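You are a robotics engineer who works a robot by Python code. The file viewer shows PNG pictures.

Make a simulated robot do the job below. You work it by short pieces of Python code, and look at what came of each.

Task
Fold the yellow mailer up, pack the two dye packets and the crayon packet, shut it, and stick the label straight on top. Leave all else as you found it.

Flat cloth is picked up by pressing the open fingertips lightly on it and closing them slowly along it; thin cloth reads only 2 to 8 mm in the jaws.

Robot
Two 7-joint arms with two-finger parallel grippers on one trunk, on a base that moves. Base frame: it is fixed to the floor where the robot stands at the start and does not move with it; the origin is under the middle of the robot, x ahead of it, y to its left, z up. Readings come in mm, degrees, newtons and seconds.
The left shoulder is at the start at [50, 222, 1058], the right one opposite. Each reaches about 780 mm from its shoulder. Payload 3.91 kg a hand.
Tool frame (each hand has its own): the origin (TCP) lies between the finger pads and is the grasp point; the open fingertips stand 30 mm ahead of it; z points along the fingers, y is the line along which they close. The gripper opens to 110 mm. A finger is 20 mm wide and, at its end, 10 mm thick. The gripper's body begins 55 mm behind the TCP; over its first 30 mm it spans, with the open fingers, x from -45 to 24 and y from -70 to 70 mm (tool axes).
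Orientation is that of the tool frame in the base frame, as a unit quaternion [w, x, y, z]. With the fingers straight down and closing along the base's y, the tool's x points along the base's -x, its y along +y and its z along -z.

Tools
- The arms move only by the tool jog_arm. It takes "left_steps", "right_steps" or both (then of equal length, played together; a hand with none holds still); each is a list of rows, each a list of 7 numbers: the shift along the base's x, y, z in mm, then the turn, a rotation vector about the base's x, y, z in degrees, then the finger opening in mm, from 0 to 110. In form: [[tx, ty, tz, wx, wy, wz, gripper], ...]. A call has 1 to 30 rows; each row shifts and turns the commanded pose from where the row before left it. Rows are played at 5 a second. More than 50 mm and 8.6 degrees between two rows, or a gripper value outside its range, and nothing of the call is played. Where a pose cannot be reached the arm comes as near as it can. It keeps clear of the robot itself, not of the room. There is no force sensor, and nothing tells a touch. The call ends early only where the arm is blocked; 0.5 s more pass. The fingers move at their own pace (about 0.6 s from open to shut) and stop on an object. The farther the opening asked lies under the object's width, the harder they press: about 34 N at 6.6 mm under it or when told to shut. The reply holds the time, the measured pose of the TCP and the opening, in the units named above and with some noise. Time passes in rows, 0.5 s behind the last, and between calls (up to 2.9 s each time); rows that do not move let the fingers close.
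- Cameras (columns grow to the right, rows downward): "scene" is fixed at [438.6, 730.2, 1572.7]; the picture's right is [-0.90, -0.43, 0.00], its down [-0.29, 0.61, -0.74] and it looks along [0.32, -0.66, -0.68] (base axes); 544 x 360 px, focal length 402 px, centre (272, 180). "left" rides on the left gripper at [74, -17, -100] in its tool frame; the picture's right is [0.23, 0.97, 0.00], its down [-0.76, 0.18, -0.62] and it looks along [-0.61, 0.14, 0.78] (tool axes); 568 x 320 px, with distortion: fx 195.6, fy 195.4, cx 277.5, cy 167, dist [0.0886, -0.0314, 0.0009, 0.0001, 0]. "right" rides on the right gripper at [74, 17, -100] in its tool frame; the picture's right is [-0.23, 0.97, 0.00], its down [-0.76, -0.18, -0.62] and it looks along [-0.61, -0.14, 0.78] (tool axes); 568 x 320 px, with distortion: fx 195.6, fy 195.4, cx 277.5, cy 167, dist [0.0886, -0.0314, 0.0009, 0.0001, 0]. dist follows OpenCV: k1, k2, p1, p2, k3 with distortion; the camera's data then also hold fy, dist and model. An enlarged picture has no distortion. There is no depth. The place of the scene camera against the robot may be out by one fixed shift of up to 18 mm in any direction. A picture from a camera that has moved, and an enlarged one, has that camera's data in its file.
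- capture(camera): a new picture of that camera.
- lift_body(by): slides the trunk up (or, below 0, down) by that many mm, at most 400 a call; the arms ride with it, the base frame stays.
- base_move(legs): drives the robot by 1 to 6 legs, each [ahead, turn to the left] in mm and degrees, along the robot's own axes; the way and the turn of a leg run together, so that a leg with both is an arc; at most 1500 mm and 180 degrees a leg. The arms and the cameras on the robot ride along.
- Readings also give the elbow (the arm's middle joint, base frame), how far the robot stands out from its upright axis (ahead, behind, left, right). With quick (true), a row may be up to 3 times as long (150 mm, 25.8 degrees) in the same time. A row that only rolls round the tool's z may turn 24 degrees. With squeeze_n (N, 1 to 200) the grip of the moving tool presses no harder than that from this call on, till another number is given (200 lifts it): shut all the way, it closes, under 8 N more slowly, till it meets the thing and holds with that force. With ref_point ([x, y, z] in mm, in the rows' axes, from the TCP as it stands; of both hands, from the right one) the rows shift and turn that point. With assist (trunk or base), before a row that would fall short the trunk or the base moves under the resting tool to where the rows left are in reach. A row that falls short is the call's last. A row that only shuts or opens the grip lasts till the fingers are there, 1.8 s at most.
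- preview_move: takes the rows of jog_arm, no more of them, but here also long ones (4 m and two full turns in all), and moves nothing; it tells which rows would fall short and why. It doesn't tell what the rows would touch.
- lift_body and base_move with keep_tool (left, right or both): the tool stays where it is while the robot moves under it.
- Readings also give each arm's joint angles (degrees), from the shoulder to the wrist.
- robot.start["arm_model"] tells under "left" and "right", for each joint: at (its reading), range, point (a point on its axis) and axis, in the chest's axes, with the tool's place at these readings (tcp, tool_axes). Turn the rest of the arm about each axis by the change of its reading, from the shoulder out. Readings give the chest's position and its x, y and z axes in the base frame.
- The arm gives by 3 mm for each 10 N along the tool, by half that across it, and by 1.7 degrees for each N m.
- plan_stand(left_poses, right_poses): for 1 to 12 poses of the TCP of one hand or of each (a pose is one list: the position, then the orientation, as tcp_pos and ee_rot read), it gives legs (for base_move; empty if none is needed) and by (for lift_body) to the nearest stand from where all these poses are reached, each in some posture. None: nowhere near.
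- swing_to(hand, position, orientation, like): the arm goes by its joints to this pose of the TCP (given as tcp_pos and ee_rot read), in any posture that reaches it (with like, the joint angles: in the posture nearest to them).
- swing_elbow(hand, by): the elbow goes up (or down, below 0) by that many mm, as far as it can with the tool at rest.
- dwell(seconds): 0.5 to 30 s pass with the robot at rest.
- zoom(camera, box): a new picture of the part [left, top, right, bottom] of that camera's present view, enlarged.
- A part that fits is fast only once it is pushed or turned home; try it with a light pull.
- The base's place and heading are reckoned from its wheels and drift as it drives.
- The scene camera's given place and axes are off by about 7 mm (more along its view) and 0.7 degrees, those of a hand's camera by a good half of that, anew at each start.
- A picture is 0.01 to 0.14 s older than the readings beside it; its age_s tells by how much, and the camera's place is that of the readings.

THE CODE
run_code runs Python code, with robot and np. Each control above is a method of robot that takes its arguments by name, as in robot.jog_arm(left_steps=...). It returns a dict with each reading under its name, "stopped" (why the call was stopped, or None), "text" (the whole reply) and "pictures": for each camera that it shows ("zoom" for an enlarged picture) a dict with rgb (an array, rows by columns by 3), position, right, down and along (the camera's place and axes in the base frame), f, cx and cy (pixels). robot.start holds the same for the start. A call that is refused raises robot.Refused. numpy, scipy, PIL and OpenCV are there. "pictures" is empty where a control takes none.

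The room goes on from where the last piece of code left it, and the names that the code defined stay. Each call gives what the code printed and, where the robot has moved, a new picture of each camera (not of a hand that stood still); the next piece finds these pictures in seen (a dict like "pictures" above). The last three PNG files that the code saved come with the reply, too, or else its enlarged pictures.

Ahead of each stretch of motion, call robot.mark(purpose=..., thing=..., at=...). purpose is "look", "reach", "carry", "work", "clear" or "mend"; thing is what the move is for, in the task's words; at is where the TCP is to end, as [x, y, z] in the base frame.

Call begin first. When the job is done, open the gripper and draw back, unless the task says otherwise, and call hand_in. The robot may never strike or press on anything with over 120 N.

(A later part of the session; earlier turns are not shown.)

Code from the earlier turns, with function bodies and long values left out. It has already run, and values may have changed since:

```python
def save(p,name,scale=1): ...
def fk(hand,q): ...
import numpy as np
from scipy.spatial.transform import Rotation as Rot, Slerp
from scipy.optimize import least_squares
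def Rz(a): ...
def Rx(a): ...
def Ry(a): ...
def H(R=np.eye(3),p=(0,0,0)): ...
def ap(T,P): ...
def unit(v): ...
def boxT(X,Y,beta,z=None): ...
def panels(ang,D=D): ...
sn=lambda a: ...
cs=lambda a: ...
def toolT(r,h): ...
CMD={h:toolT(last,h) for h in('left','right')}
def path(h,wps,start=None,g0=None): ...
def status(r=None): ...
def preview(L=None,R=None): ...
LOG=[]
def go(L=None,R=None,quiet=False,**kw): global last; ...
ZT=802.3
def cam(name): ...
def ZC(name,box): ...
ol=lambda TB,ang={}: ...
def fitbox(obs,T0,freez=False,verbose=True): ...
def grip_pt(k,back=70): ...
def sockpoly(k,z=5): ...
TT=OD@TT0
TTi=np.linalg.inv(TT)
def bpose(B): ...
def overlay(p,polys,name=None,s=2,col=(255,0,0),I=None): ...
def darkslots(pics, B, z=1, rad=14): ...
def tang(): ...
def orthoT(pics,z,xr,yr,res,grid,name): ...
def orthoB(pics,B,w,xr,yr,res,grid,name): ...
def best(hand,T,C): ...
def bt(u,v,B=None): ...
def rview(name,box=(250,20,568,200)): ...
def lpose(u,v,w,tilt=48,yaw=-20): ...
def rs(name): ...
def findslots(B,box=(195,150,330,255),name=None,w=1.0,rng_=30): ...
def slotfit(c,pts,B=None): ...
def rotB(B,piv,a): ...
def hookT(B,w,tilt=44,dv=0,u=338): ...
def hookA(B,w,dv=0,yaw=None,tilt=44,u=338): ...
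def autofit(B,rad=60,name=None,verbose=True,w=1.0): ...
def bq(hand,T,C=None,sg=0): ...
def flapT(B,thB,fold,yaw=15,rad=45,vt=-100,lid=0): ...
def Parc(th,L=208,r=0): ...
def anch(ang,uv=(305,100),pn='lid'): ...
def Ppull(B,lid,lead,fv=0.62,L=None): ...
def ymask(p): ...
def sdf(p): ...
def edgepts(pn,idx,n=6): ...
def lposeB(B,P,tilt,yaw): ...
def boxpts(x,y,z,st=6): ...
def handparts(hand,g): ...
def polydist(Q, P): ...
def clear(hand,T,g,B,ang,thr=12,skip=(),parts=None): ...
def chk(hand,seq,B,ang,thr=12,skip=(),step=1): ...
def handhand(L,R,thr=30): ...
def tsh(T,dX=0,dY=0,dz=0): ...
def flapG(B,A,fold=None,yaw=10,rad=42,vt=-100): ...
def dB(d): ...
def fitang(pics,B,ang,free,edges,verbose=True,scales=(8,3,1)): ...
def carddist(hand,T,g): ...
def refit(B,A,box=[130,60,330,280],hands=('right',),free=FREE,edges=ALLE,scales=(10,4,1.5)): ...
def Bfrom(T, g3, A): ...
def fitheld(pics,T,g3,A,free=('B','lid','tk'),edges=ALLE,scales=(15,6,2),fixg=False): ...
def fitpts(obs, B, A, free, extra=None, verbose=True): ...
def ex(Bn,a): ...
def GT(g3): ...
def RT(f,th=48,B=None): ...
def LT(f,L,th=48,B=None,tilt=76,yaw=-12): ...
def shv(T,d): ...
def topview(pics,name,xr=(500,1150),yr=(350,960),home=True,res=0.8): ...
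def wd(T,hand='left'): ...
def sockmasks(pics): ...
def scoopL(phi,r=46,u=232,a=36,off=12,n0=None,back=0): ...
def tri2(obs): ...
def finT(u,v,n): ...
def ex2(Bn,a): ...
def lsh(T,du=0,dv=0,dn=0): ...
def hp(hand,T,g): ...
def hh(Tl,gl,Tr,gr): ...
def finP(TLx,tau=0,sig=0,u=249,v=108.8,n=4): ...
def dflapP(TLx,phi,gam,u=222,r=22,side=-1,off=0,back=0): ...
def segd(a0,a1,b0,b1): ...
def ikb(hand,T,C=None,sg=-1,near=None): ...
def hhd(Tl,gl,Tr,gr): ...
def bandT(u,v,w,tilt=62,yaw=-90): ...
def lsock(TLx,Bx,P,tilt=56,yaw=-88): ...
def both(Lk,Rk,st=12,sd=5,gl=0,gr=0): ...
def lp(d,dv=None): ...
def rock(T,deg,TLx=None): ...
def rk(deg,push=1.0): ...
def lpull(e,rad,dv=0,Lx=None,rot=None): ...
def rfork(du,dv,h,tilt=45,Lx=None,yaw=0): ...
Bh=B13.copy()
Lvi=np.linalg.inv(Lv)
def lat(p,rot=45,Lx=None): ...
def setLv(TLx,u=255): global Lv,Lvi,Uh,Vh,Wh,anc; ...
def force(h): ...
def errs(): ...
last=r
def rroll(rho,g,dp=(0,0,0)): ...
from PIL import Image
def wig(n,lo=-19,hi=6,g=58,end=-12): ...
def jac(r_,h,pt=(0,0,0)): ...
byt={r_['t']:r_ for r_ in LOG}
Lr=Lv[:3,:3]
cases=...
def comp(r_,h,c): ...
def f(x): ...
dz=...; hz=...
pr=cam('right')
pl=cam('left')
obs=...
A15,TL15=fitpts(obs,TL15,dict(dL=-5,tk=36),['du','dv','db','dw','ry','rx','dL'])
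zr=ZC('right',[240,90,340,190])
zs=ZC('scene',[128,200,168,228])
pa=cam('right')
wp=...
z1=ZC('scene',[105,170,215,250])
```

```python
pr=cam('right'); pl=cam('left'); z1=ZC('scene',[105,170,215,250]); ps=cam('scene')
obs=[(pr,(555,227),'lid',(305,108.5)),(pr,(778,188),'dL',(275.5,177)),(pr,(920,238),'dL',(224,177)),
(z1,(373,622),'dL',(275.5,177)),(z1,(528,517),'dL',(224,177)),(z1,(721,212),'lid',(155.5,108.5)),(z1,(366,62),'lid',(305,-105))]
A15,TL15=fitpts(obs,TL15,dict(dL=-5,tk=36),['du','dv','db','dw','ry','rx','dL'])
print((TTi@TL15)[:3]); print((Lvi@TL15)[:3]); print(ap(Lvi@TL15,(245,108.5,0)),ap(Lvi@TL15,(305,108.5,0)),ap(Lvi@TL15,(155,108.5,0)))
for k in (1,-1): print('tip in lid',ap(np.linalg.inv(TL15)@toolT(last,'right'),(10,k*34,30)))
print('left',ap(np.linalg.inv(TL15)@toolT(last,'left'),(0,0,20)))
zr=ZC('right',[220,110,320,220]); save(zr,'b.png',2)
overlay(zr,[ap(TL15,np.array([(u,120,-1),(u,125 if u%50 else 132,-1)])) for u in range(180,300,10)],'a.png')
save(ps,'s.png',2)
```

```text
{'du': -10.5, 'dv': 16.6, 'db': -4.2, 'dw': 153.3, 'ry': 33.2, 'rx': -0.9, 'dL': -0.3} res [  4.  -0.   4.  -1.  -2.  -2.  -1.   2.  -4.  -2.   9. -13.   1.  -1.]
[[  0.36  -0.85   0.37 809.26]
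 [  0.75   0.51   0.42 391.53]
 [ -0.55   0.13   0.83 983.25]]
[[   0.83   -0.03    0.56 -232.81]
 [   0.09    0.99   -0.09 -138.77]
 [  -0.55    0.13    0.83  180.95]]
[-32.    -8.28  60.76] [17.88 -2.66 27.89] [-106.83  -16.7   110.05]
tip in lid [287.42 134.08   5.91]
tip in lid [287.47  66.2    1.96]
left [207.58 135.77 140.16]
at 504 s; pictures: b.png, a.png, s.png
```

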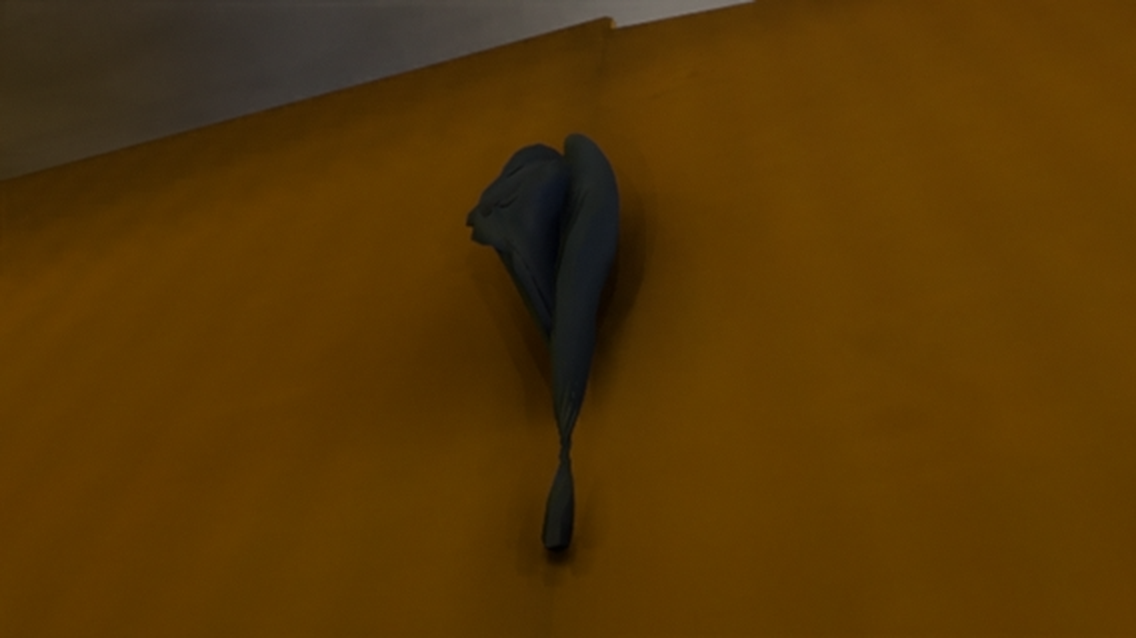

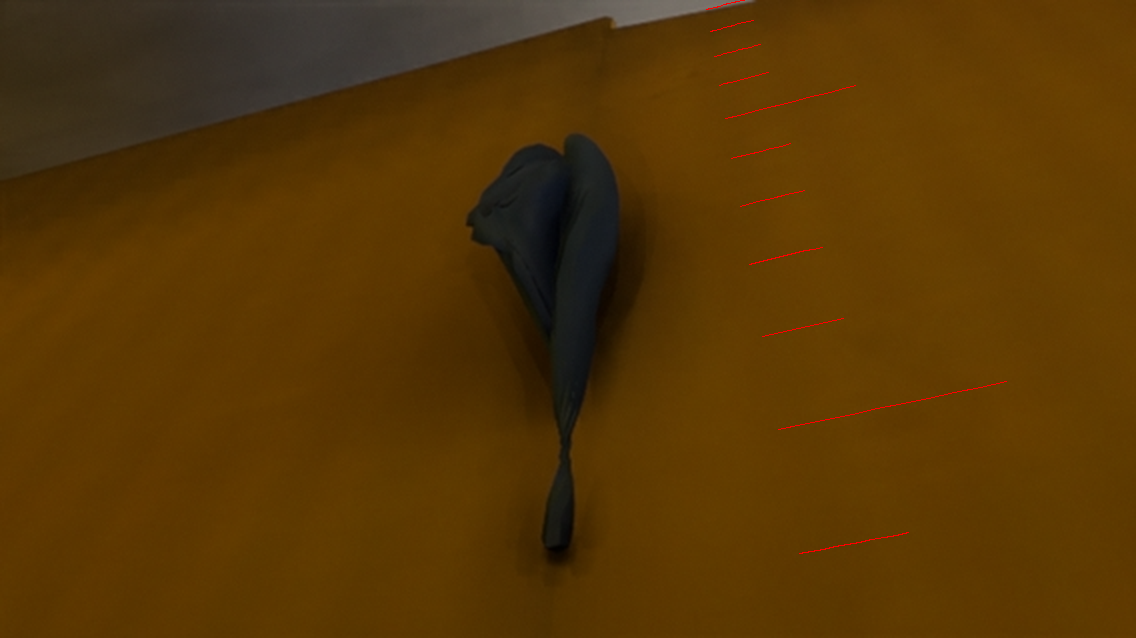

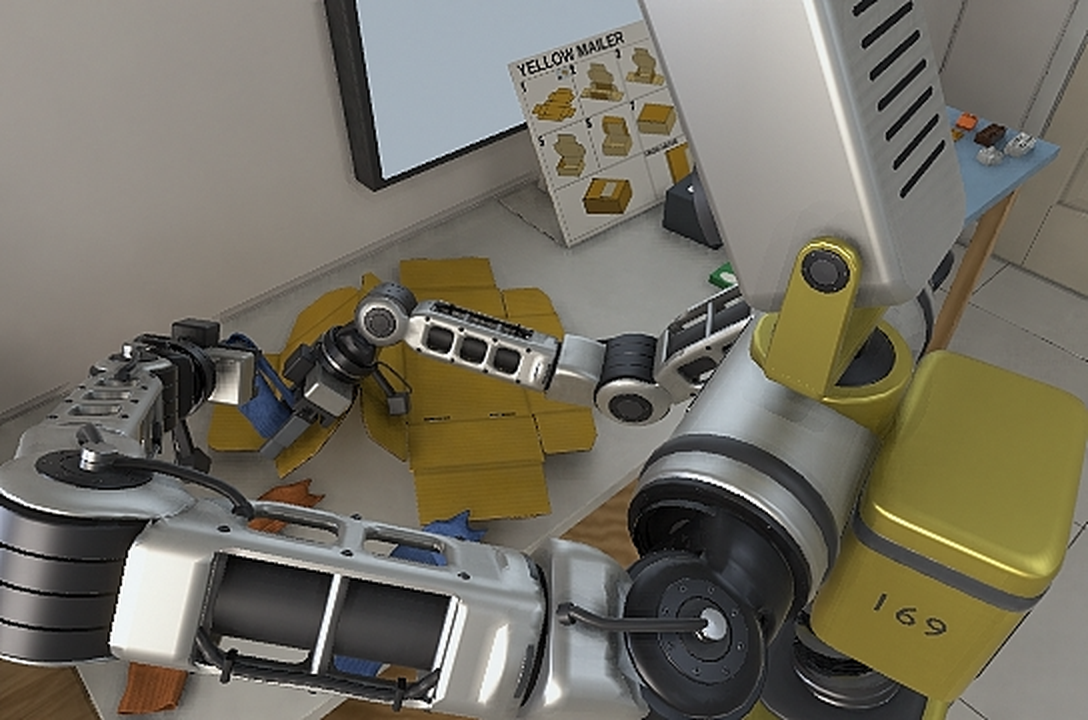

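```python
def backview(): 
    z=ZC('right',[235,115,305,215])['rgb']; return z[:,150:420]
ims=[backview()]
robot.mark(purpose='mend',thing='blue sock caught in the mailer',at=[float(x) for x in lat((18,2,hz+25),35)[:3,3]])
for k in range(6):
    hz+=6
    r=go(path('left',[(lat((18,2,hz),35),0,6,4)]),None,quiet=True)
    e=errs(); print(hz,dz,e,last['left_gripper_width'],last['right_gripper_width']); ims.append(backview())
    if np.linalg.norm(e['left'])>15.5 or e['right'][2]>30 or e['right'][2]<10 or r['stopped']: break
Image.fromarray(np.clip(np.concatenate(ims,1)*1.8,0,255).astype(np.uint8)).save('a.png')
z1=ZC('scene',[105,150,215,250]); save(z1,'z1.png',2)
```

```text
>> left joints allow a turn about the tool's z of: [320.0, -100.0]
215 -10.0 {'left': array([ -3.2,  -0.5, -11. ]), 'right': array([ 6.6,  2.4, 20.6])} 3.3 57.7
>> left joints allow a turn about the tool's z of: [320.0, -100.0]
221 -10.0 {'left': array([ -5.9,  -1.5, -12.2]), 'right': array([ 5.7,  1.4, 22.3])} 3.3 57.6
>> left joints allow a turn about the tool's z of: [320.0, -100.0]
227 -10.0 {'left': array([-6.8,  2.2, -9.1]), 'right': array([ 7.4,  1.4, 27. ])} 3.6 57.9
>> left joints allow a turn about the tool's z of: [320.0, -100.0]
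233 -10.0 {'left': array([ -6.7,   2.2, -12.3]), 'right': array([ 8.7, -0.1, 27.3])} 3.6 57.9
>> left joints allow a turn about the tool's z of: [320.0, -100.0]
239 -10.0 {'left': array([ -6.9,   1.8, -13.7]), 'right': array([ 8.2, -0.4, 29.2])} 3.6 57.9
>> left joints allow a turn about the tool's z of: [320.0, -90.0]
245 -10.0 {'left': array([ -7.1,   3.2, -15.8]), 'right': array([ 7.8, -0.1, 30.2])} 3.7 58.2
at 509 s; pictures: scene, right, left, a.png, z1.png
```

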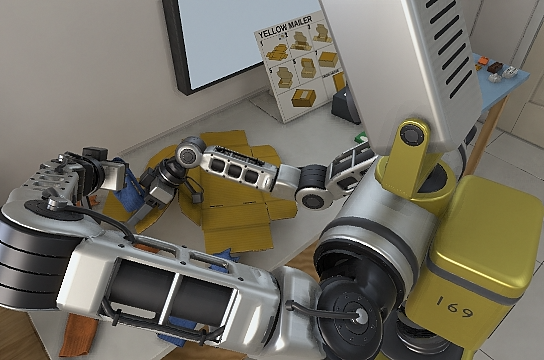

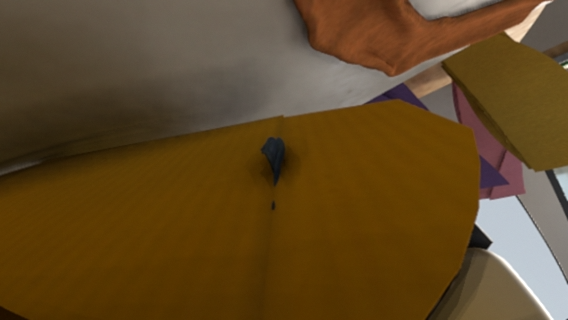

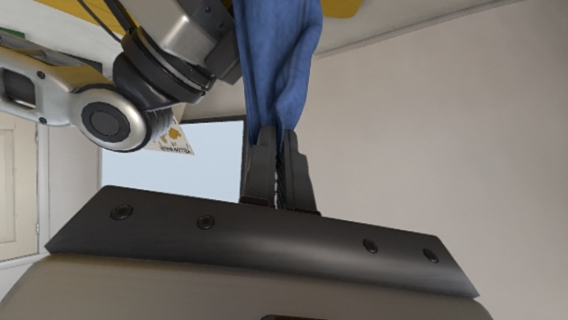

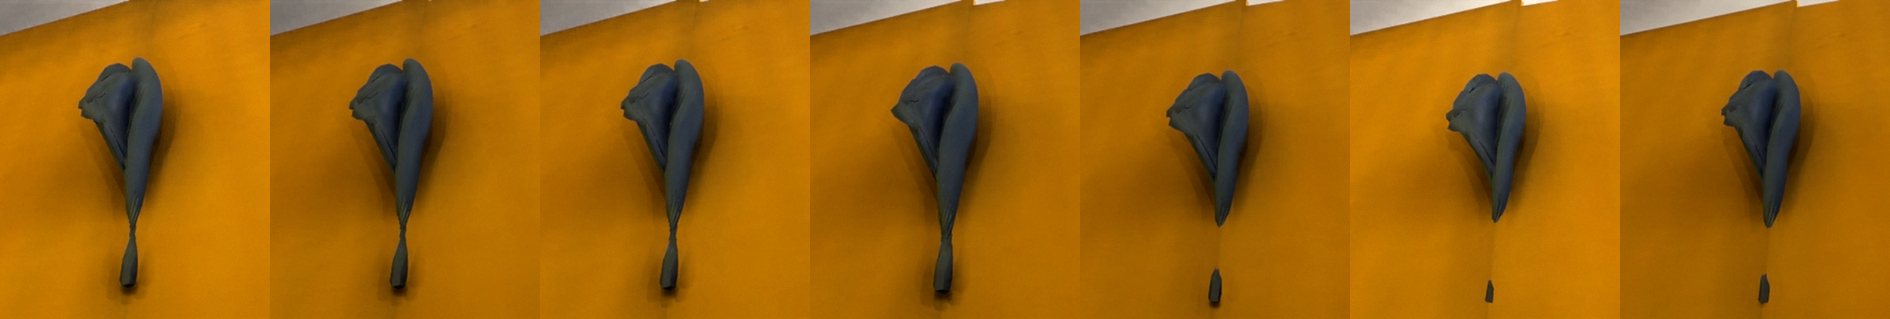

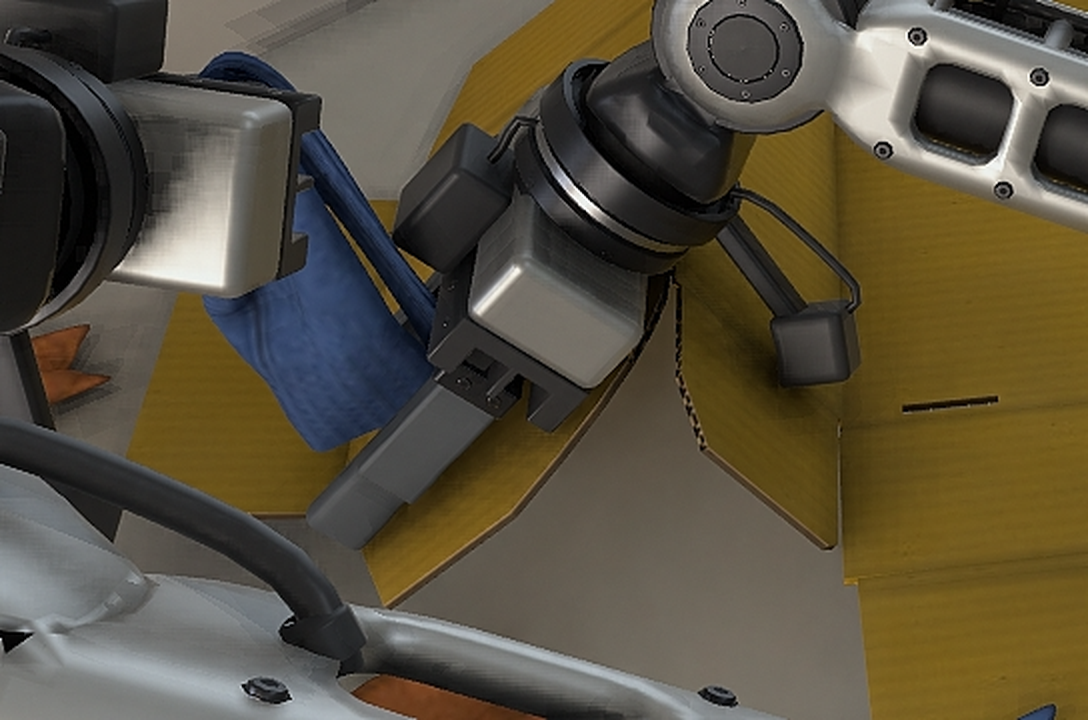

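```python
ims=[backview()]
for k in range(3):
    r=robot.dwell(seconds=2.0); last=r; print(errs(),last['left_gripper_width']); ims.append(backview())
status()
Image.fromarray(np.clip(np.concatenate(ims,1)*1.8,0,255).astype(np.uint8)).save('a.png')
```

```text
{'left': array([ -7.2,   3.1, -15.6]), 'right': array([ 7.9, -0.1, 30.4])} 3.7
{'left': array([ -7.2,   3.1, -15.7]), 'right': array([ 8. , -0.2, 30.5])} 3.7
{'left': array([ -7.3,   3.1, -15.7]), 'right': array([ 8. , -0.2, 30.5])} 3.7
left tcp [1005.2  330.6 1041. ] err [ -7.72  -1.73 -15.73] rot err [ 2.65  1.15 -1.22] grip 3.7 q [120.9, 30.5, -141.7, 86.2, 11.2, 20.1, 91.1]
right tcp [1012.9  283.7  878.3] err [ 6.64  4.5  30.49] rot err [-1.13 -1.23 -0.52] grip 58.2 q [40.6, -10.1, -19.5, 65.0, 28.6, -64.7, -16.5]
t 518.7 chest [409.6, 300.2, 1155.4] stopped None
at 519 s; pictures: scene, a.png
```

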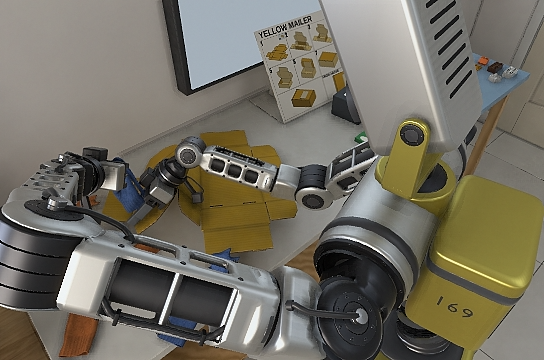

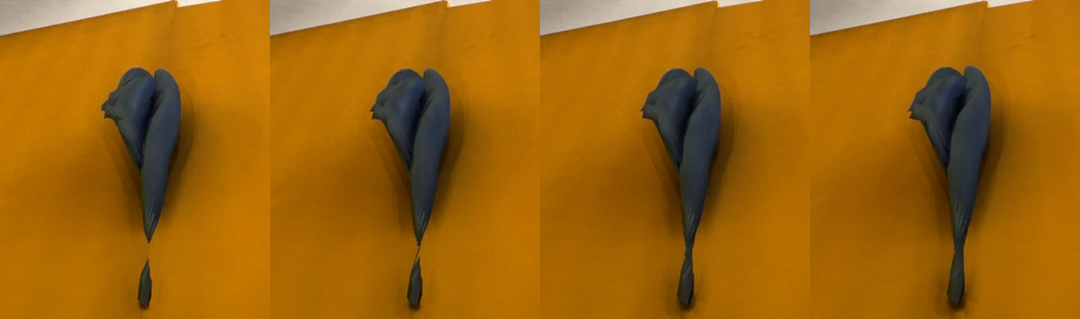

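```python
zs=ZC('scene',[122,205,162,232]); T=toolT(last,'right'); g=last['right_gripper_width']
def fing(T,g,k):
    y0,y1=k*g/2,k*(g/2+10)
    return [ap(T,np.array([(-10,y0,30),(10,y0,30),(10,y1,30),(-10,y1,30),(-10,y0,30)])),ap(T,np.array([(-10,y1,30),(-10,y1,3)])),ap(T,np.array([(10,y1,30),(10,y1,3)]))]
overlay(zs,fing(T,g,1),'a.png')
p,Rm,_,_=fk('right',last['right_joint angles']); Rc=np.array(last['chest axes']).T
print(Rc@p+last['chest position'],T[:3,3])
for t in (432.3,438.3,451.6):
    r_=byt[t]
    for h in ('left','right'):
        p,Rm,_,_=fk(h,r_[h+'_joint angles']); Rc=np.array(r_['chest axes']).T; Tt=toolT(r_,h)
        print(t,h,Rc@p+r_['chest position']-Tt[:3,3],np.degrees(Rot.from_matrix(Rc@Rm@Tt[:3,:3].T).as_rotvec()))
for h in ('left','right'):
    r_=last; p,Rm,_,_=fk(h,r_[h+'_joint angles']); Rc=np.array(r_['chest axes']).T; Tt=toolT(r_,h)
    print('now',h,Rc@p+r_['chest position']-Tt[:3,3],np.degrees(Rot.from_matrix(Rc@Rm@Tt[:3,:3].T).as_rotvec()))
```

```text
[1013.3   282.72  879.06] [1012.9  283.7  878.3]
432.3 left [0.39 1.2  0.43] [-0.02 -0.06  0.04]
432.3 right [0.79 1.34 0.68] [ 0.04  0.04 -0.1 ]
438.3 left [-1.04 -1.72  1.67] [-0.03  0.08 -0.1 ]
438.3 right [-1.54 -0.43  1.27] [-0.11 -0.03 -0.09]
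451.6 left [-1.35 -1.08  0.88] [ 0.03 -0.08 -0.  ]
451.6 right [-1.69 -1.52 -0.18] [0.04 0.09 0.07]
now left [ 1.13 -3.25 -0.06] [ 0.03 -0.02  0.14]
now right [ 0.4  -0.98  0.76] [0.11 0.04 0.12]
at 522 s; pictures: a.png
```

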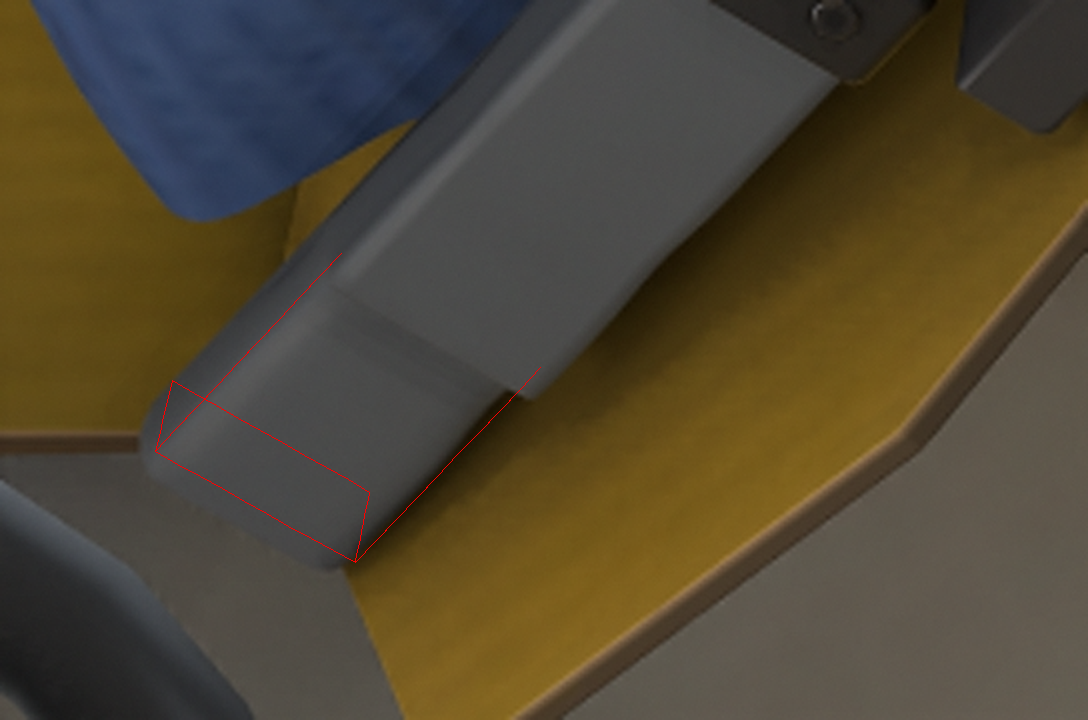

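```python
rv=lambda h:np.degrees(Rot.from_matrix(toolT(last,h)[:3,:3]@CMD[h][:3,:3].T).as_rotvec())
pr=cam('right'); save(pr,'r.png',2)
TR=toolT(last,'right'); TLf=toolT(last,'left')
anc_t=ap(np.linalg.inv(toolT(byt[LOG[-7]['t']],'right'))@TL15,(235,108.5,0)); print('anchor in tool',anc_t)
dpull=unit(ap(TLf,(0,0,15))-ap(TR,anc_t)); print('dir',Lr.T@dpull)
e=errs()
cases=[
(byt[451.6],'right',(10,0,30),(0.08,0.06,1),(3.0,-0.2,19.4),(-1.23,-2.12,-0.48),0,1.12),
(byt[456.6],'right',(10,-49,30),(0.08,0.17,1),(2.3,2,17.7),(-2.17,-2.41,-0.29),1,1.15),
(byt[451.6],'left',(0,0,15),(-0.08,-0.06,-1),(-2.4,0.5,-9.1),None,0,1),
(byt[456.6],'left',(0,0,15),(-0.08,-0.17,-1),(-2.6,-0.5,-8.6),None,1,1),
(byt[427.9],'left',(0,0,20),(-0.95,0,-0.3),Lr.T@np.array([-7.46,-4.26,-2.6]),None,2,1),
(last,'right',anc_t,Lr.T@dpull,e['right'],Lr.T@rv('right'),3,1),
(last,'left',(0,0,15),-Lr.T@dpull,e['left'],None,3,1)]
def pred(r_,h,pt,Fv,c,s=1.):
    Jp,_=jac(r_,h,pt); Jv,Jw=jac(r_,h); dq=c*(Jp.T@Fv); Rt=toolT(r_,h)[:3,:3]
    dp=Jv@dq*1000+s*Rt@(np.array([.15,.15,.3])*(Rt.T@Fv)); dr=np.degrees(Jw@dq+s*0.03*np.cross(Rt@np.array(pt,float)/1000,Fv))
    return dp,dr
def f(x,fixF=None):
    c=np.exp(x[:7]); F=x[7:11]; o=[]
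    for r_,h,pt,d,e_,ro,g,k in cases:
        dp,dr=pred(r_,h,pt,Lr@unit(np.array(d,float))*F[g]*k,c)
        o+=list((Lr.T@dp-np.array(e_))/1.2)
        if ro is not None: o+=list((Lr.T@dr-np.array(ro))/0.3)
    o+=[(x[0]-x[1])/0.7,(x[2]-x[3])/0.7,(x[4]-x[5])/0.7,(x[5]-x[6])/1.0,(x[0]-x[3])/2,(x[3]-x[5])/2]
    if fixF: o+=[(F[3]-fixF)/0.1]
    return o
for fx in (None,40,60,80,100):
    s_=least_squares(f,list(np.log([5e-4]*4+[1e-3]*3))+[50]*4,args=(fx,)); c=np.exp(s_.x[:7]); print(fx,'K',(1/c).round(0),'F',s_.x[7:].round(0),'cost',round(2*s_.cost,1))
    if fx is None: print(s_.fun.round(1))
```

```text
Traceback (most recent call last):
  File "code201", line 4, in <module>
    anc_t=ap(np.linalg.inv(toolT(byt[LOG[-7]['t']],'right'))@TL15,(235,108.5,0)); print('anchor in tool',anc_t)
                                 ~~~^^^^^^^^^^^^^^
KeyError: 502.6
at 525 s; pictures: r.png
```

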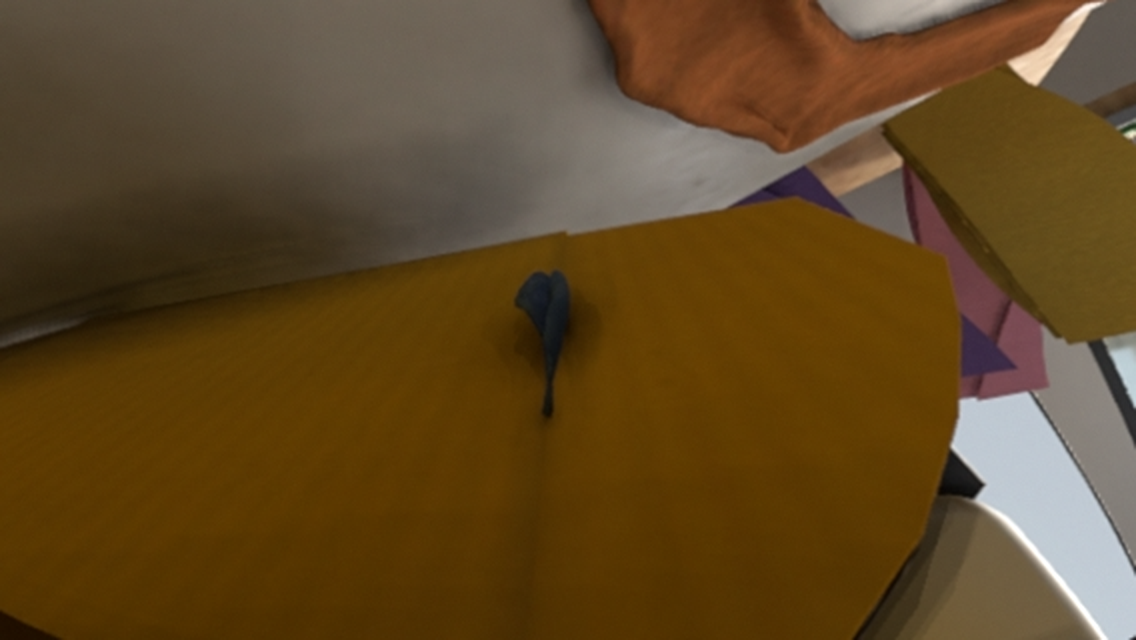

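```python
byt={r_['t']:r_ for r_ in LOG}
anc_t=ap(np.linalg.inv(toolT(byt[502.6],'right'))@TL15,(235,108.5,0)); print('anchor in tool',anc_t)
dpull=unit(ap(TLf,(0,0,15))-ap(TR,anc_t)); print('dir',Lr.T@dpull)
e=errs()
cases=[
(byt[451.6],'right',(10,0,30),(0.08,0.06,1),(3.0,-0.2,19.4),(-1.23,-2.12,-0.48),0,1.12),
(byt[456.6],'right',(10,-49,30),(0.08,0.17,1),(2.3,2,17.7),(-2.17,-2.41,-0.29),1,1.15),
(byt[451.6],'left',(0,0,15),(-0.08,-0.06,-1),(-2.4,0.5,-9.1),None,0,1),
(byt[456.6],'left',(0,0,15),(-0.08,-0.17,-1),(-2.6,-0.5,-8.6),None,1,1),
(byt[427.9],'left',(0,0,20),(-0.95,0,-0.3),Lr.T@np.array([-7.46,-4.26,-2.6]),None,2,1),
(last,'right',anc_t,Lr.T@dpull,e['right'],Lr.T@rv('right'),3,1),
(last,'left',(0,0,15),-Lr.T@dpull,e['left'],None,3,1)]
def pred(r_,h,pt,Fv,c,s=1.):
    Jp,_=jac(r_,h,pt); Jv,Jw=jac(r_,h); dq=c*(Jp.T@Fv); Rt=toolT(r_,h)[:3,:3]
    dp=Jv@dq*1000+s*Rt@(np.array([.15,.15,.3])*(Rt.T@Fv)); dr=np.degrees(Jw@dq+s*0.03*np.cross(Rt@np.array(pt,float)/1000,Fv))
    return dp,dr
def f(x,fixF=None):
    c=np.exp(x[:7]); F=x[7:11]; o=[]
    for r_,h,pt,d,e_,ro,g,k in cases:
        dp,dr=pred(r_,h,pt,Lr@unit(np.array(d,float))*F[g]*k,c)
        o+=list((Lr.T@dp-np.array(e_))/1.2)
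        if ro is not None: o+=list((Lr.T@dr-np.array(ro))/0.3)
    o+=[(x[0]-x[1])/0.7,(x[2]-x[3])/0.7,(x[4]-x[5])/0.7,(x[5]-x[6])/1.0,(x[0]-x[3])/2,(x[3]-x[5])/2]
    if fixF: o+=[(F[3]-fixF)/0.1]
    return o
for fx in (None,40,60,80,100):
    s_=least_squares(f,list(np.log([5e-4]*4+[1e-3]*3))+[50]*4,args=(fx,)); c=np.exp(s_.x[:7]); print(fx,'K',(1/c).round(0),'F',s_.x[7:].round(0),'cost',round(2*s_.cost,1))
    if fx is None: print(s_.fun.round(1))
```

```text
anchor in tool [ 22.96   8.16 -21.  ]
dir [0.3  0.13 0.94]
None K [ 915. 2539. 1559.  439. 1213.  597.  802.] F [16. 15.  9. 28.] cost 112.7
[ 0.3 -0.5 -1.3  2.1 -0.6  2.   0.8 -1.8 -0.4  0.7  0.7  2.1 -1.4  0.3 -1.3 -1.   0.6 -0.9  0.8 -1.4 -1.3 -1.2 -0.3 -4.5  3.7 -2.1  1.1 -3.8 -2.1
 -3.8  1.5 -1.8 -1.   0.3 -0.4  0.2]
40 K [1598. 4286. 1928.  679. 1123.  360.  796.] F [21. 19. 13. 40.] cost 123.5
60 K [4310. 9324. 2050. 1119. 1245.  256. 1048.] F [28. 25. 17. 60.] cost 181.0
80 K [23268. 30340.  2133.  1736.  1358.   215.  1366.] F [33. 28. 20. 80.] cost 277.1
100 K [83197. 92125.  3108.  4058.  1418.   196.  1727.] F [ 36.  30.  23. 100.] cost 412.5
at 525 s; pictures: none, as the robot has not moved
```

```python
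ps=cam('scene'); save(ps,'s.png',2)
```

```text
at 526 s; pictures: s.png
```

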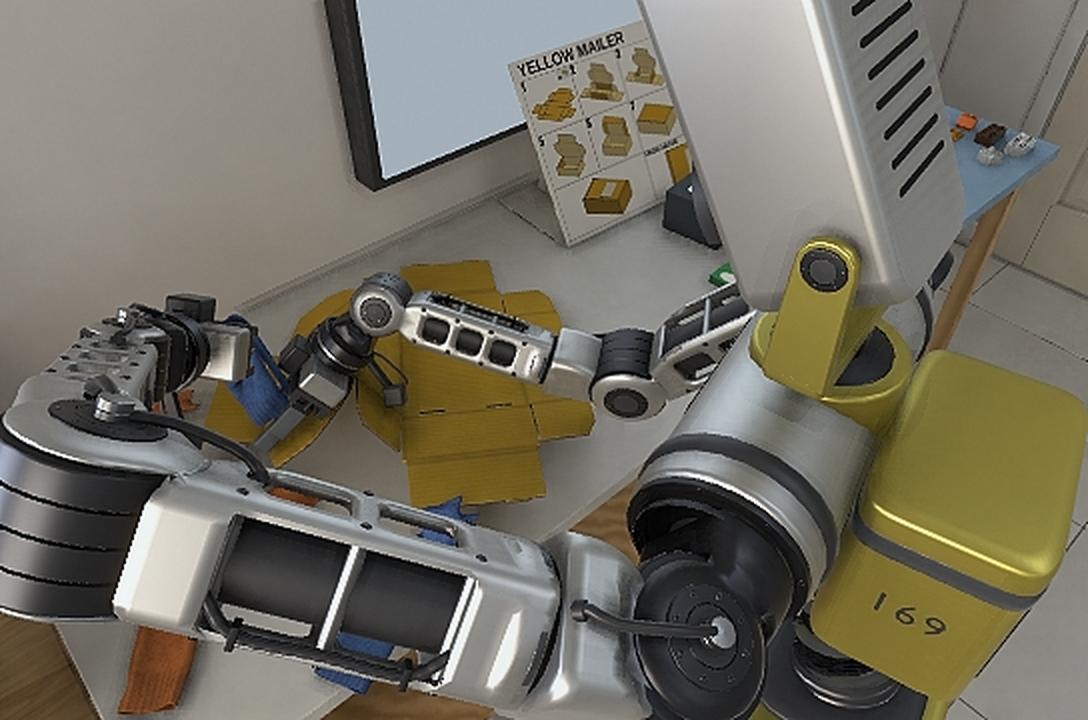

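```python
L=path('left',[(lat((30,2,212),35),0,8,4),(lat((42,2,205),35),0,8,4)])
R=path('right',[(rroll(12,58,(-2,0,42)),58,12,5),(rroll(6,58,(-45,5,95)),58,16,5),(rroll(0,58,(-105,20,135)),58,20,5)])
print(len(L),len(R)); handhand(L,R); preview(L,R)
save(ZC('scene',[195,235,255,275]),'a.png',2)
```

```text
7 14
hand-hand min 52 at row 4
preview 14 rows: every row is in reach
at 526 s; pictures: scene, a.png
```

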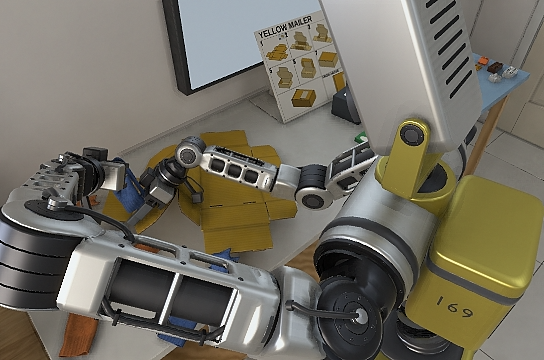

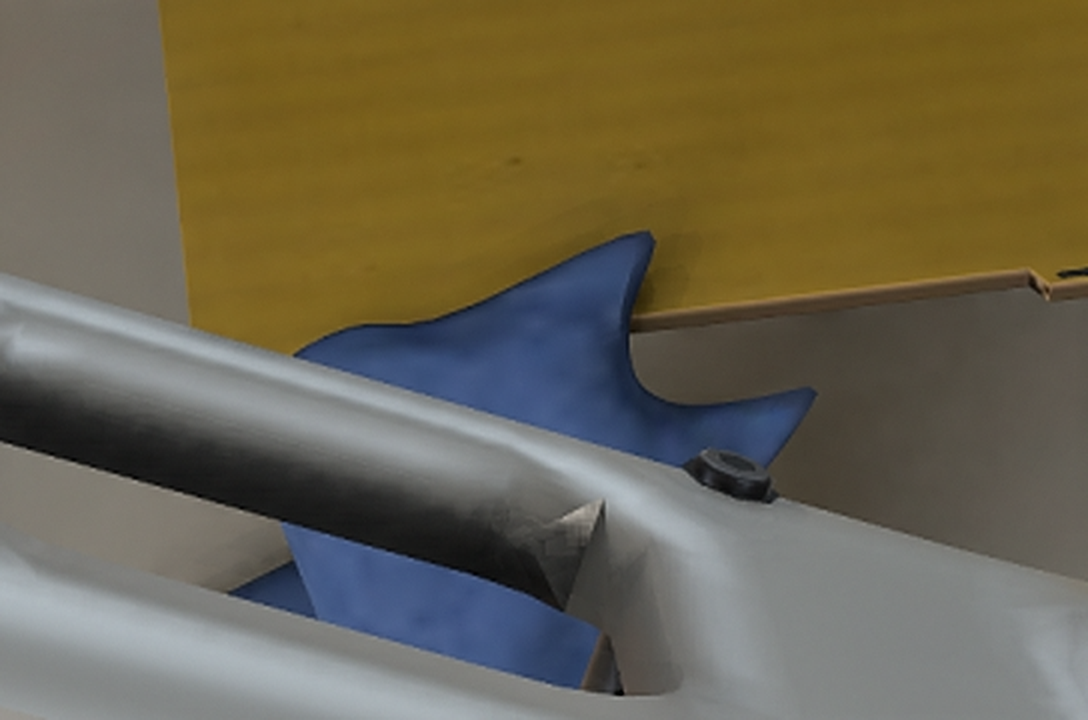

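```python
robot.mark(purpose='mend',thing='blue sock caught in the mailer',at=[float(x) for x in R[-1][0][:3,3]])
r=go(L,R)
z1=ZC('scene',[100,140,240,260]); save(z1,'z1.png',2)
pr=cam('right'); pl=cam('left'); ps=cam('scene'); save(pr,'r.png',2); save(pl,'l.png',2)
```

```text
>> left joints allow a turn about the tool's z of: [310.0, -100.0]
>> right joints allow a turn about the tool's z of: [40.0, -290.0]
left tcp [1030.   347.6 1021.9] err [-2.48  1.37  5.17] rot err [-0.47 -0.12 -0.23] grip 3.1 q [112.9, 33.7, -136.5, 79.9, 11.2, 22.3, 85.7]
right tcp [904.  239.4 984.9] err [-1.28 -0.64 -1.45] rot err [ 0.19  0.09 -0.13] grip 58.2 q [32.0, -2.7, -23.1, 109.2, 21.9, -93.3, -6.0]
t 528.8 chest [409.8, 301.2, 1154.6] stopped None
at 530 s; pictures: scene, right, left, z1.png, r.png, l.png
```

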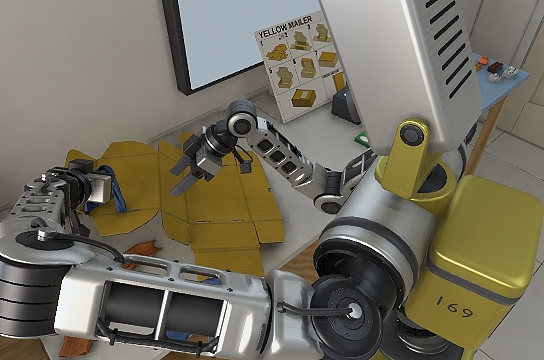

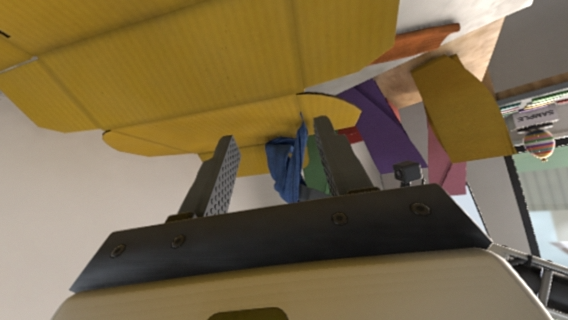

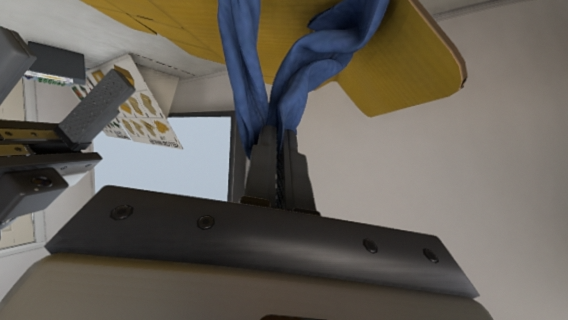

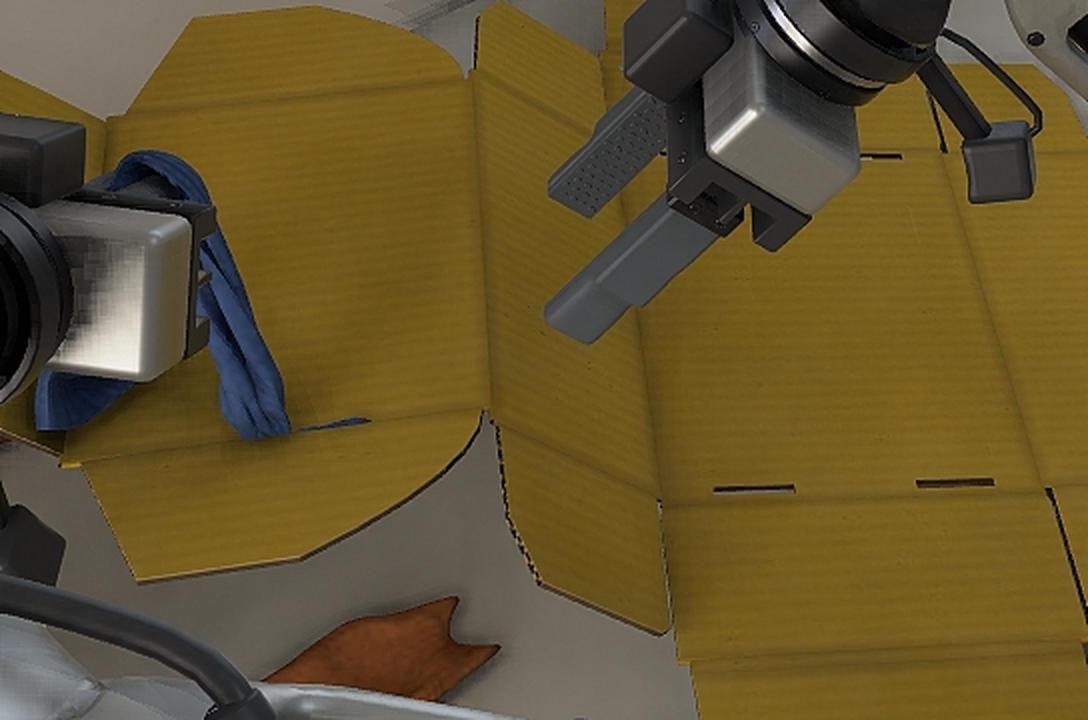

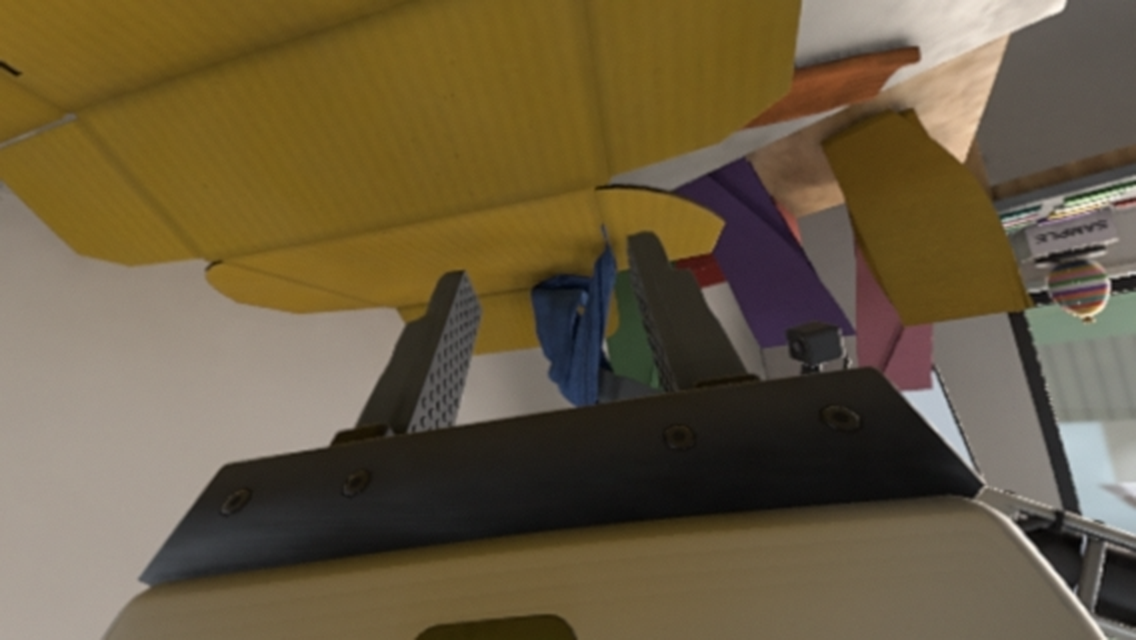

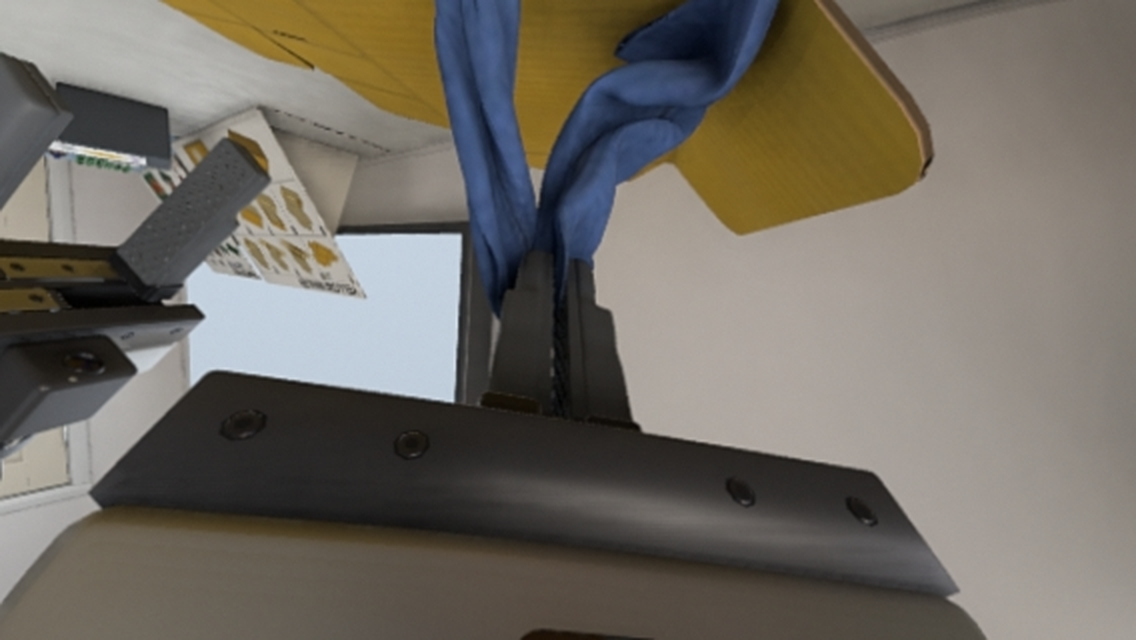

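```python
obs=[(z1,(485,408),'lid',(155.5,108.5)),(z1,(468,76),'lid',(155.5,-108.5)),(z1,(62,465),'lid',(305,108.5)),(z1,(107,117),'lid',(305,-106)),
(z1,(139,580),'dL',(275.5,177)),(z1,(300,558),'dL',(224,177)),(z1,(661,499),'base',(77,116)),(z1,(1047,488),'base',(-77,116)),(z1,(678,662),'oL',(77.5,197)),(z1,(943,152),'base',(-77,-116)),
(pr,(598,187),'lid',(155.5,108.5)),(pr,(212,262),'lid',(155.5,-108.5)),(pr,(397,309),'lid',(305,-108.5)),(pr,(724,222),'dL',(224,177)),(pr,(72,117),'base',(77,-116)),(pl,(668,161),'lid',(305,-106))]
B0=boxT(800,420,70)
A16,B16=fitpts(obs,B0,dict(B=50,lid=-30,dL=0,tk=36),['du','dv','db','dw','ry','rx','B','lid','dL'])
print(bpose(B16)); TL=B16@panels(A16)['lid'][0]; print((TTi@TL)[:3]); print('anchor',ap(TTi@TL,(243,108.5,0)),'left in lid',ap(np.linalg.inv(TL)@toolT(last,'left'),(0,0,15)))
overlay(ps,ol(B16,A16),'s.png')
for side in (-1,1):
  for gam in (30,45):
    for phi in (0,40,80):
        T=dflapP(TL,phi,gam,u=238,r=14,side=side); a=dict(A16,dL=phi)
        print(side,gam,phi,round(wd(T,'right')),clear('right',T,2,B16,a,10,skip=(('f+','dL'),('f-','dL'))),end=' '); handhand([(CMD['left'],0)],[(T,2)])
```

```text
{'du': 35.8, 'dv': 25.4, 'db': -8.0, 'dw': 34.7, 'ry': -12.9, 'rx': 1.8, 'B': 33.3, 'lid': -43.1, 'dL': 4.4} res [ 5. -1.  4. -3.  1.  0.  3. -1. -6.  1. -9. -0.  1.  0. -4.  1.  3. -6. -0. -1. -1. -4. 11. -1. -5. -1.  3. -2.  4. -3. 10.  2.]
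[788.39 462.3   61.7  838.34]
[[  0.47  -0.88   0.02 779.17]
 [  0.88   0.46  -0.07 438.11]
 [  0.05   0.05   1.   903.78]]
anchor [796.5  703.09 921.31] left in lid [262.99  81.92  94.32]
-1 30 0 552 [('f+', 'lid', 9), ('f-', 'lid', 9), ('cam', 'eBL', 3)] hand-hand min 37 at row 0
-1 30 40 503 [('f+', 'lid', 9), ('f-', 'lid', 9)] hand-hand min 1 at row 0
-1 30 80 508 [('f+', 'lid', 9), ('f-', 'lid', 9)] hand-hand min 1 at row 0
-1 45 0 511 [('f+', 'lid', 7), ('f-', 'lid', 7), ('body', 'eBL', 1), ('hous', 'eBL', 1), ('hous', 'sL', 9), ('hous', 'iL', 2), ('wrist', 'iL', 8), ('cam', 'eBL', 4)] hand-hand min 44 at row 0
-1 45 40 467 [('f+', 'lid', 7), ('f-', 'lid', 7)] hand-hand min 8 at row 0
-1 45 80 471 [('f+', 'lid', 7), ('f-', 'lid', 7)] hand-hand min 7 at row 0
1 30 0 552 [('f+', 'lid', 9), ('f-', 'lid', 9), ('body', 'eBL', 6)] hand-hand min 40 at row 0
1 30 40 503 [('f+', 'lid', 9), ('f-', 'lid', 9)] hand-hand min 1 at row 0
1 30 80 508 [('f+', 'lid', 9), ('f-', 'lid', 9)] hand-hand min 0 at row 0
1 45 0 511 [('f+', 'lid', 7), ('f-', 'lid', 7), ('body', 'eBL', 0), ('hous', 'eBL', 1), ('hous', 'oL', 3), ('hous', 'sL', 1), ('hous', 'iL', 0), ('wrist', 'iL', 8)] hand-hand min 44 at row 0
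1 45 40 467 [('f+', 'lid', 7), ('f-', 'lid', 7), ('body', 'eBL', 0)] hand-hand min 19 at row 0
1 45 80 471 [('f+', 'lid', 7), ('f-', 'lid', 7)] hand-hand min 2 at row 0
at 530 s; pictures: s.png
```

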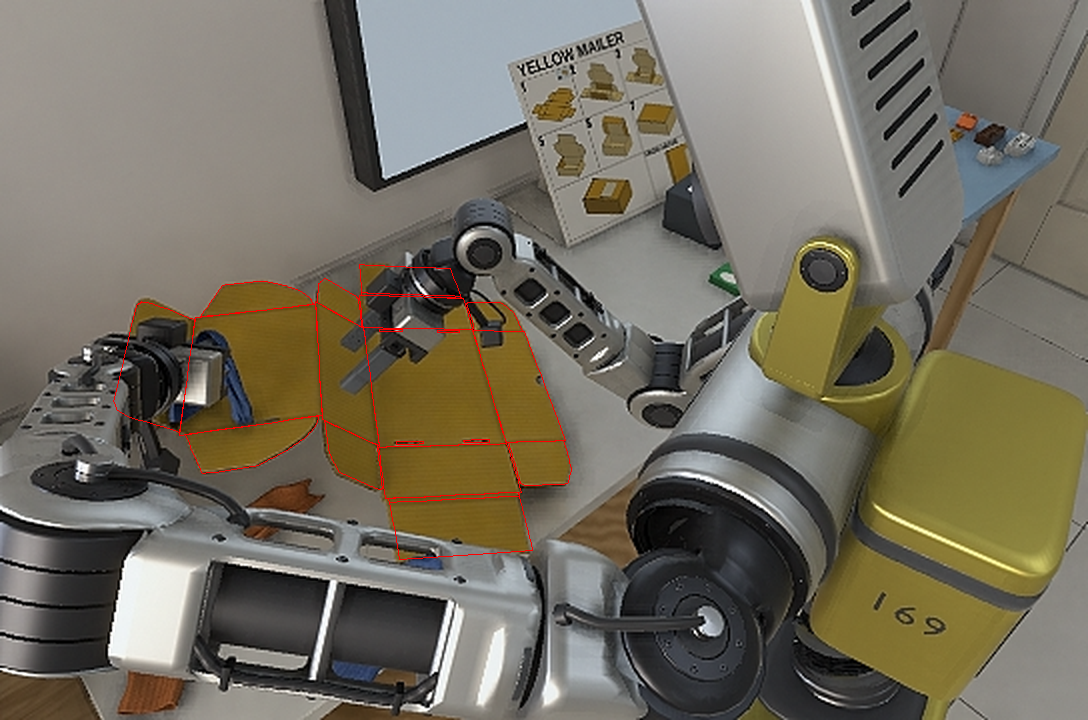

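```python
from scipy.spatial import cKDTree
def hhmin(TLh,gl,TRh,gr):
    a=ap(TLh,np.concatenate(list(handparts('left',gl).values())));b=ap(TRh,np.concatenate(list(handparts('right',gr).values())))
    return float(cKDTree(a).query(b)[0].min())
def lidW(X,Y,h,beta,roll,pitch=0):
    R=Rz(beta)@Ry(-pitch)@Rx(roll)
    return TT@H(R,np.array([X,Y,ZT+h])-R@np.array([243,108.5,0]))
TLw=lidW(780,650,72,56,19)
Rl_now=CMD['left'][:3,:3]
zl=Rl_now[:,2]; axp=unit(np.cross(zl,[0,0,-1.]))
def leftW(TLx,a,b,rad,psi,th,rol=0):
    d=np.array([sn(a),-cs(a)*sn(b),cs(a)*cs(b)]); p=ap(TLx,np.array([243,108.5,0])+rad*d)
    R=Rz(psi)@Rot.from_rotvec(axp*np.radians(th)).as_matrix()@Rl_now@Rz(rol)
    return H(R,p-R@np.array([0,0,15.]))
for gam in (38,48):
  Rs=[dflapP(TLw,phi,gam,u=238,r=14,side=-1) for phi in (0,30,60,90)]
  print('gam',gam,[round(wd(T,'right')) for T in Rs],[clear('right',T,2,Bh,{},15,skip=tuple(panels({}).keys())) for T in Rs])
  for a in (10,25):
    for psi in (0,-25):
        for th in (0,25):
          for rol in (0,50):
            T=leftW(TLw,a,20,125,psi,th,rol); print(a,psi,th,rol,'wd',round(wd(T,'left')),[round(hhmin(T,0,R_,2)) for R_ in Rs],'pull in tool',(T[:3,:3].T@unit(ap(TLw,(243,108.5,0))-T[:3,3])).round(1))
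```

```text
gam 38 [492, 457, 450, 476] [[], [], [], []]
10 0 0 0 wd 484 [34, 1, 1, 0] pull in tool [ 0.9 -0.4  0. ]
10 0 0 50 wd 484 [34, 1, 1, 1] pull in tool [ 0.3 -1.   0. ]
10 0 25 0 wd 519 [50, 21, 4, 2] pull in tool [ 0.8 -0.4  0.4]
10 0 25 50 wd 519 [67, 7, 2, 1] pull in tool [ 0.3 -0.9  0.4]
10 -25 0 0 wd 551 [58, 18, 24, 19] pull in tool [ 0.8 -0.6  0.1]
10 -25 0 50 wd 551 [48, 25, 22, 26] pull in tool [ 0.1 -1.   0.1]
10 -25 25 0 wd 561 [76, 24, 23, 26] pull in tool [ 0.7 -0.6  0.5]
10 -25 25 50 wd 561 [68, 17, 29, 20] pull in tool [ 0.  -0.9  0.5]
25 0 0 0 wd 502 [47, 15, 15, 14] pull in tool [ 0.8 -0.6  0. ]
25 0 0 50 wd 502 [40, 13, 12, 20] pull in tool [ 0. -1.  0.]
25 0 25 0 wd 534 [75, 22, 25, 21] pull in tool [ 0.7 -0.6  0.4]
25 0 25 50 wd 534 [72, 13, 17, 12] pull in tool [ 0.  -0.9  0.4]
25 -25 0 0 wd 572 [77, 42, 49, 44] pull in tool [ 0.6 -0.7  0.3]
25 -25 0 50 wd 572 [68, 55, 53, 58] pull in tool [-0.2 -1.   0.3]
25 -25 25 0 wd 577 [85, 44, 43, 46] pull in tool [ 0.5 -0.7  0.5]
25 -25 25 50 wd 577 [75, 48, 52, 47] pull in tool [-0.2 -0.8  0.5]
gam 48 [469, 436, 431, 454] [[], [], [], []]
10 0 0 0 wd 484 [41, 4, 4, 3] pull in tool [ 0.9 -0.4  0. ]
10 0 0 50 wd 484 [36, 2, 2, 1] pull in tool [ 0.3 -1.   0. ]
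10 0 25 0 wd 519 [64, 22, 22, 20] pull in tool [ 0.8 -0.4  0.4]
10 0 25 50 wd 519 [67, 14, 16, 13] pull in tool [ 0.3 -0.9  0.4]
10 -25 0 0 wd 551 [67, 32, 41, 36] pull in tool [ 0.8 -0.6  0.1]
10 -25 0 50 wd 551 [58, 39, 38, 41] pull in tool [ 0.1 -1.   0.1]
10 -25 25 0 wd 561 [81, 38, 46, 43] pull in tool [ 0.7 -0.6  0.5]
10 -25 25 50 wd 561 [72, 34, 45, 36] pull in tool [ 0.  -0.9  0.5]
25 0 0 0 wd 502 [54, 31, 32, 30] pull in tool [ 0.8 -0.6  0. ]
25 0 0 50 wd 502 [46, 28, 27, 32] pull in tool [ 0. -1.  0.]
25 0 25 0 wd 534 [82, 36, 40, 37] pull in tool [ 0.7 -0.6  0.4]
25 0 25 50 wd 534 [74, 27, 32, 28] pull in tool [ 0.  -0.9  0.4]
25 -25 0 0 wd 572 [87, 57, 65, 61] pull in tool [ 0.6 -0.7  0.3]
25 -25 0 50 wd 572 [80, 70, 69, 73] pull in tool [-0.2 -1.   0.3]
25 -25 25 0 wd 577 [94, 58, 61, 62] pull in tool [ 0.5 -0.7  0.5]
25 -25 25 50 wd 577 [84, 64, 68, 64] pull in tool [-0.2 -0.8  0.5]
at 530 s; pictures: none, as the robot has not moved
```

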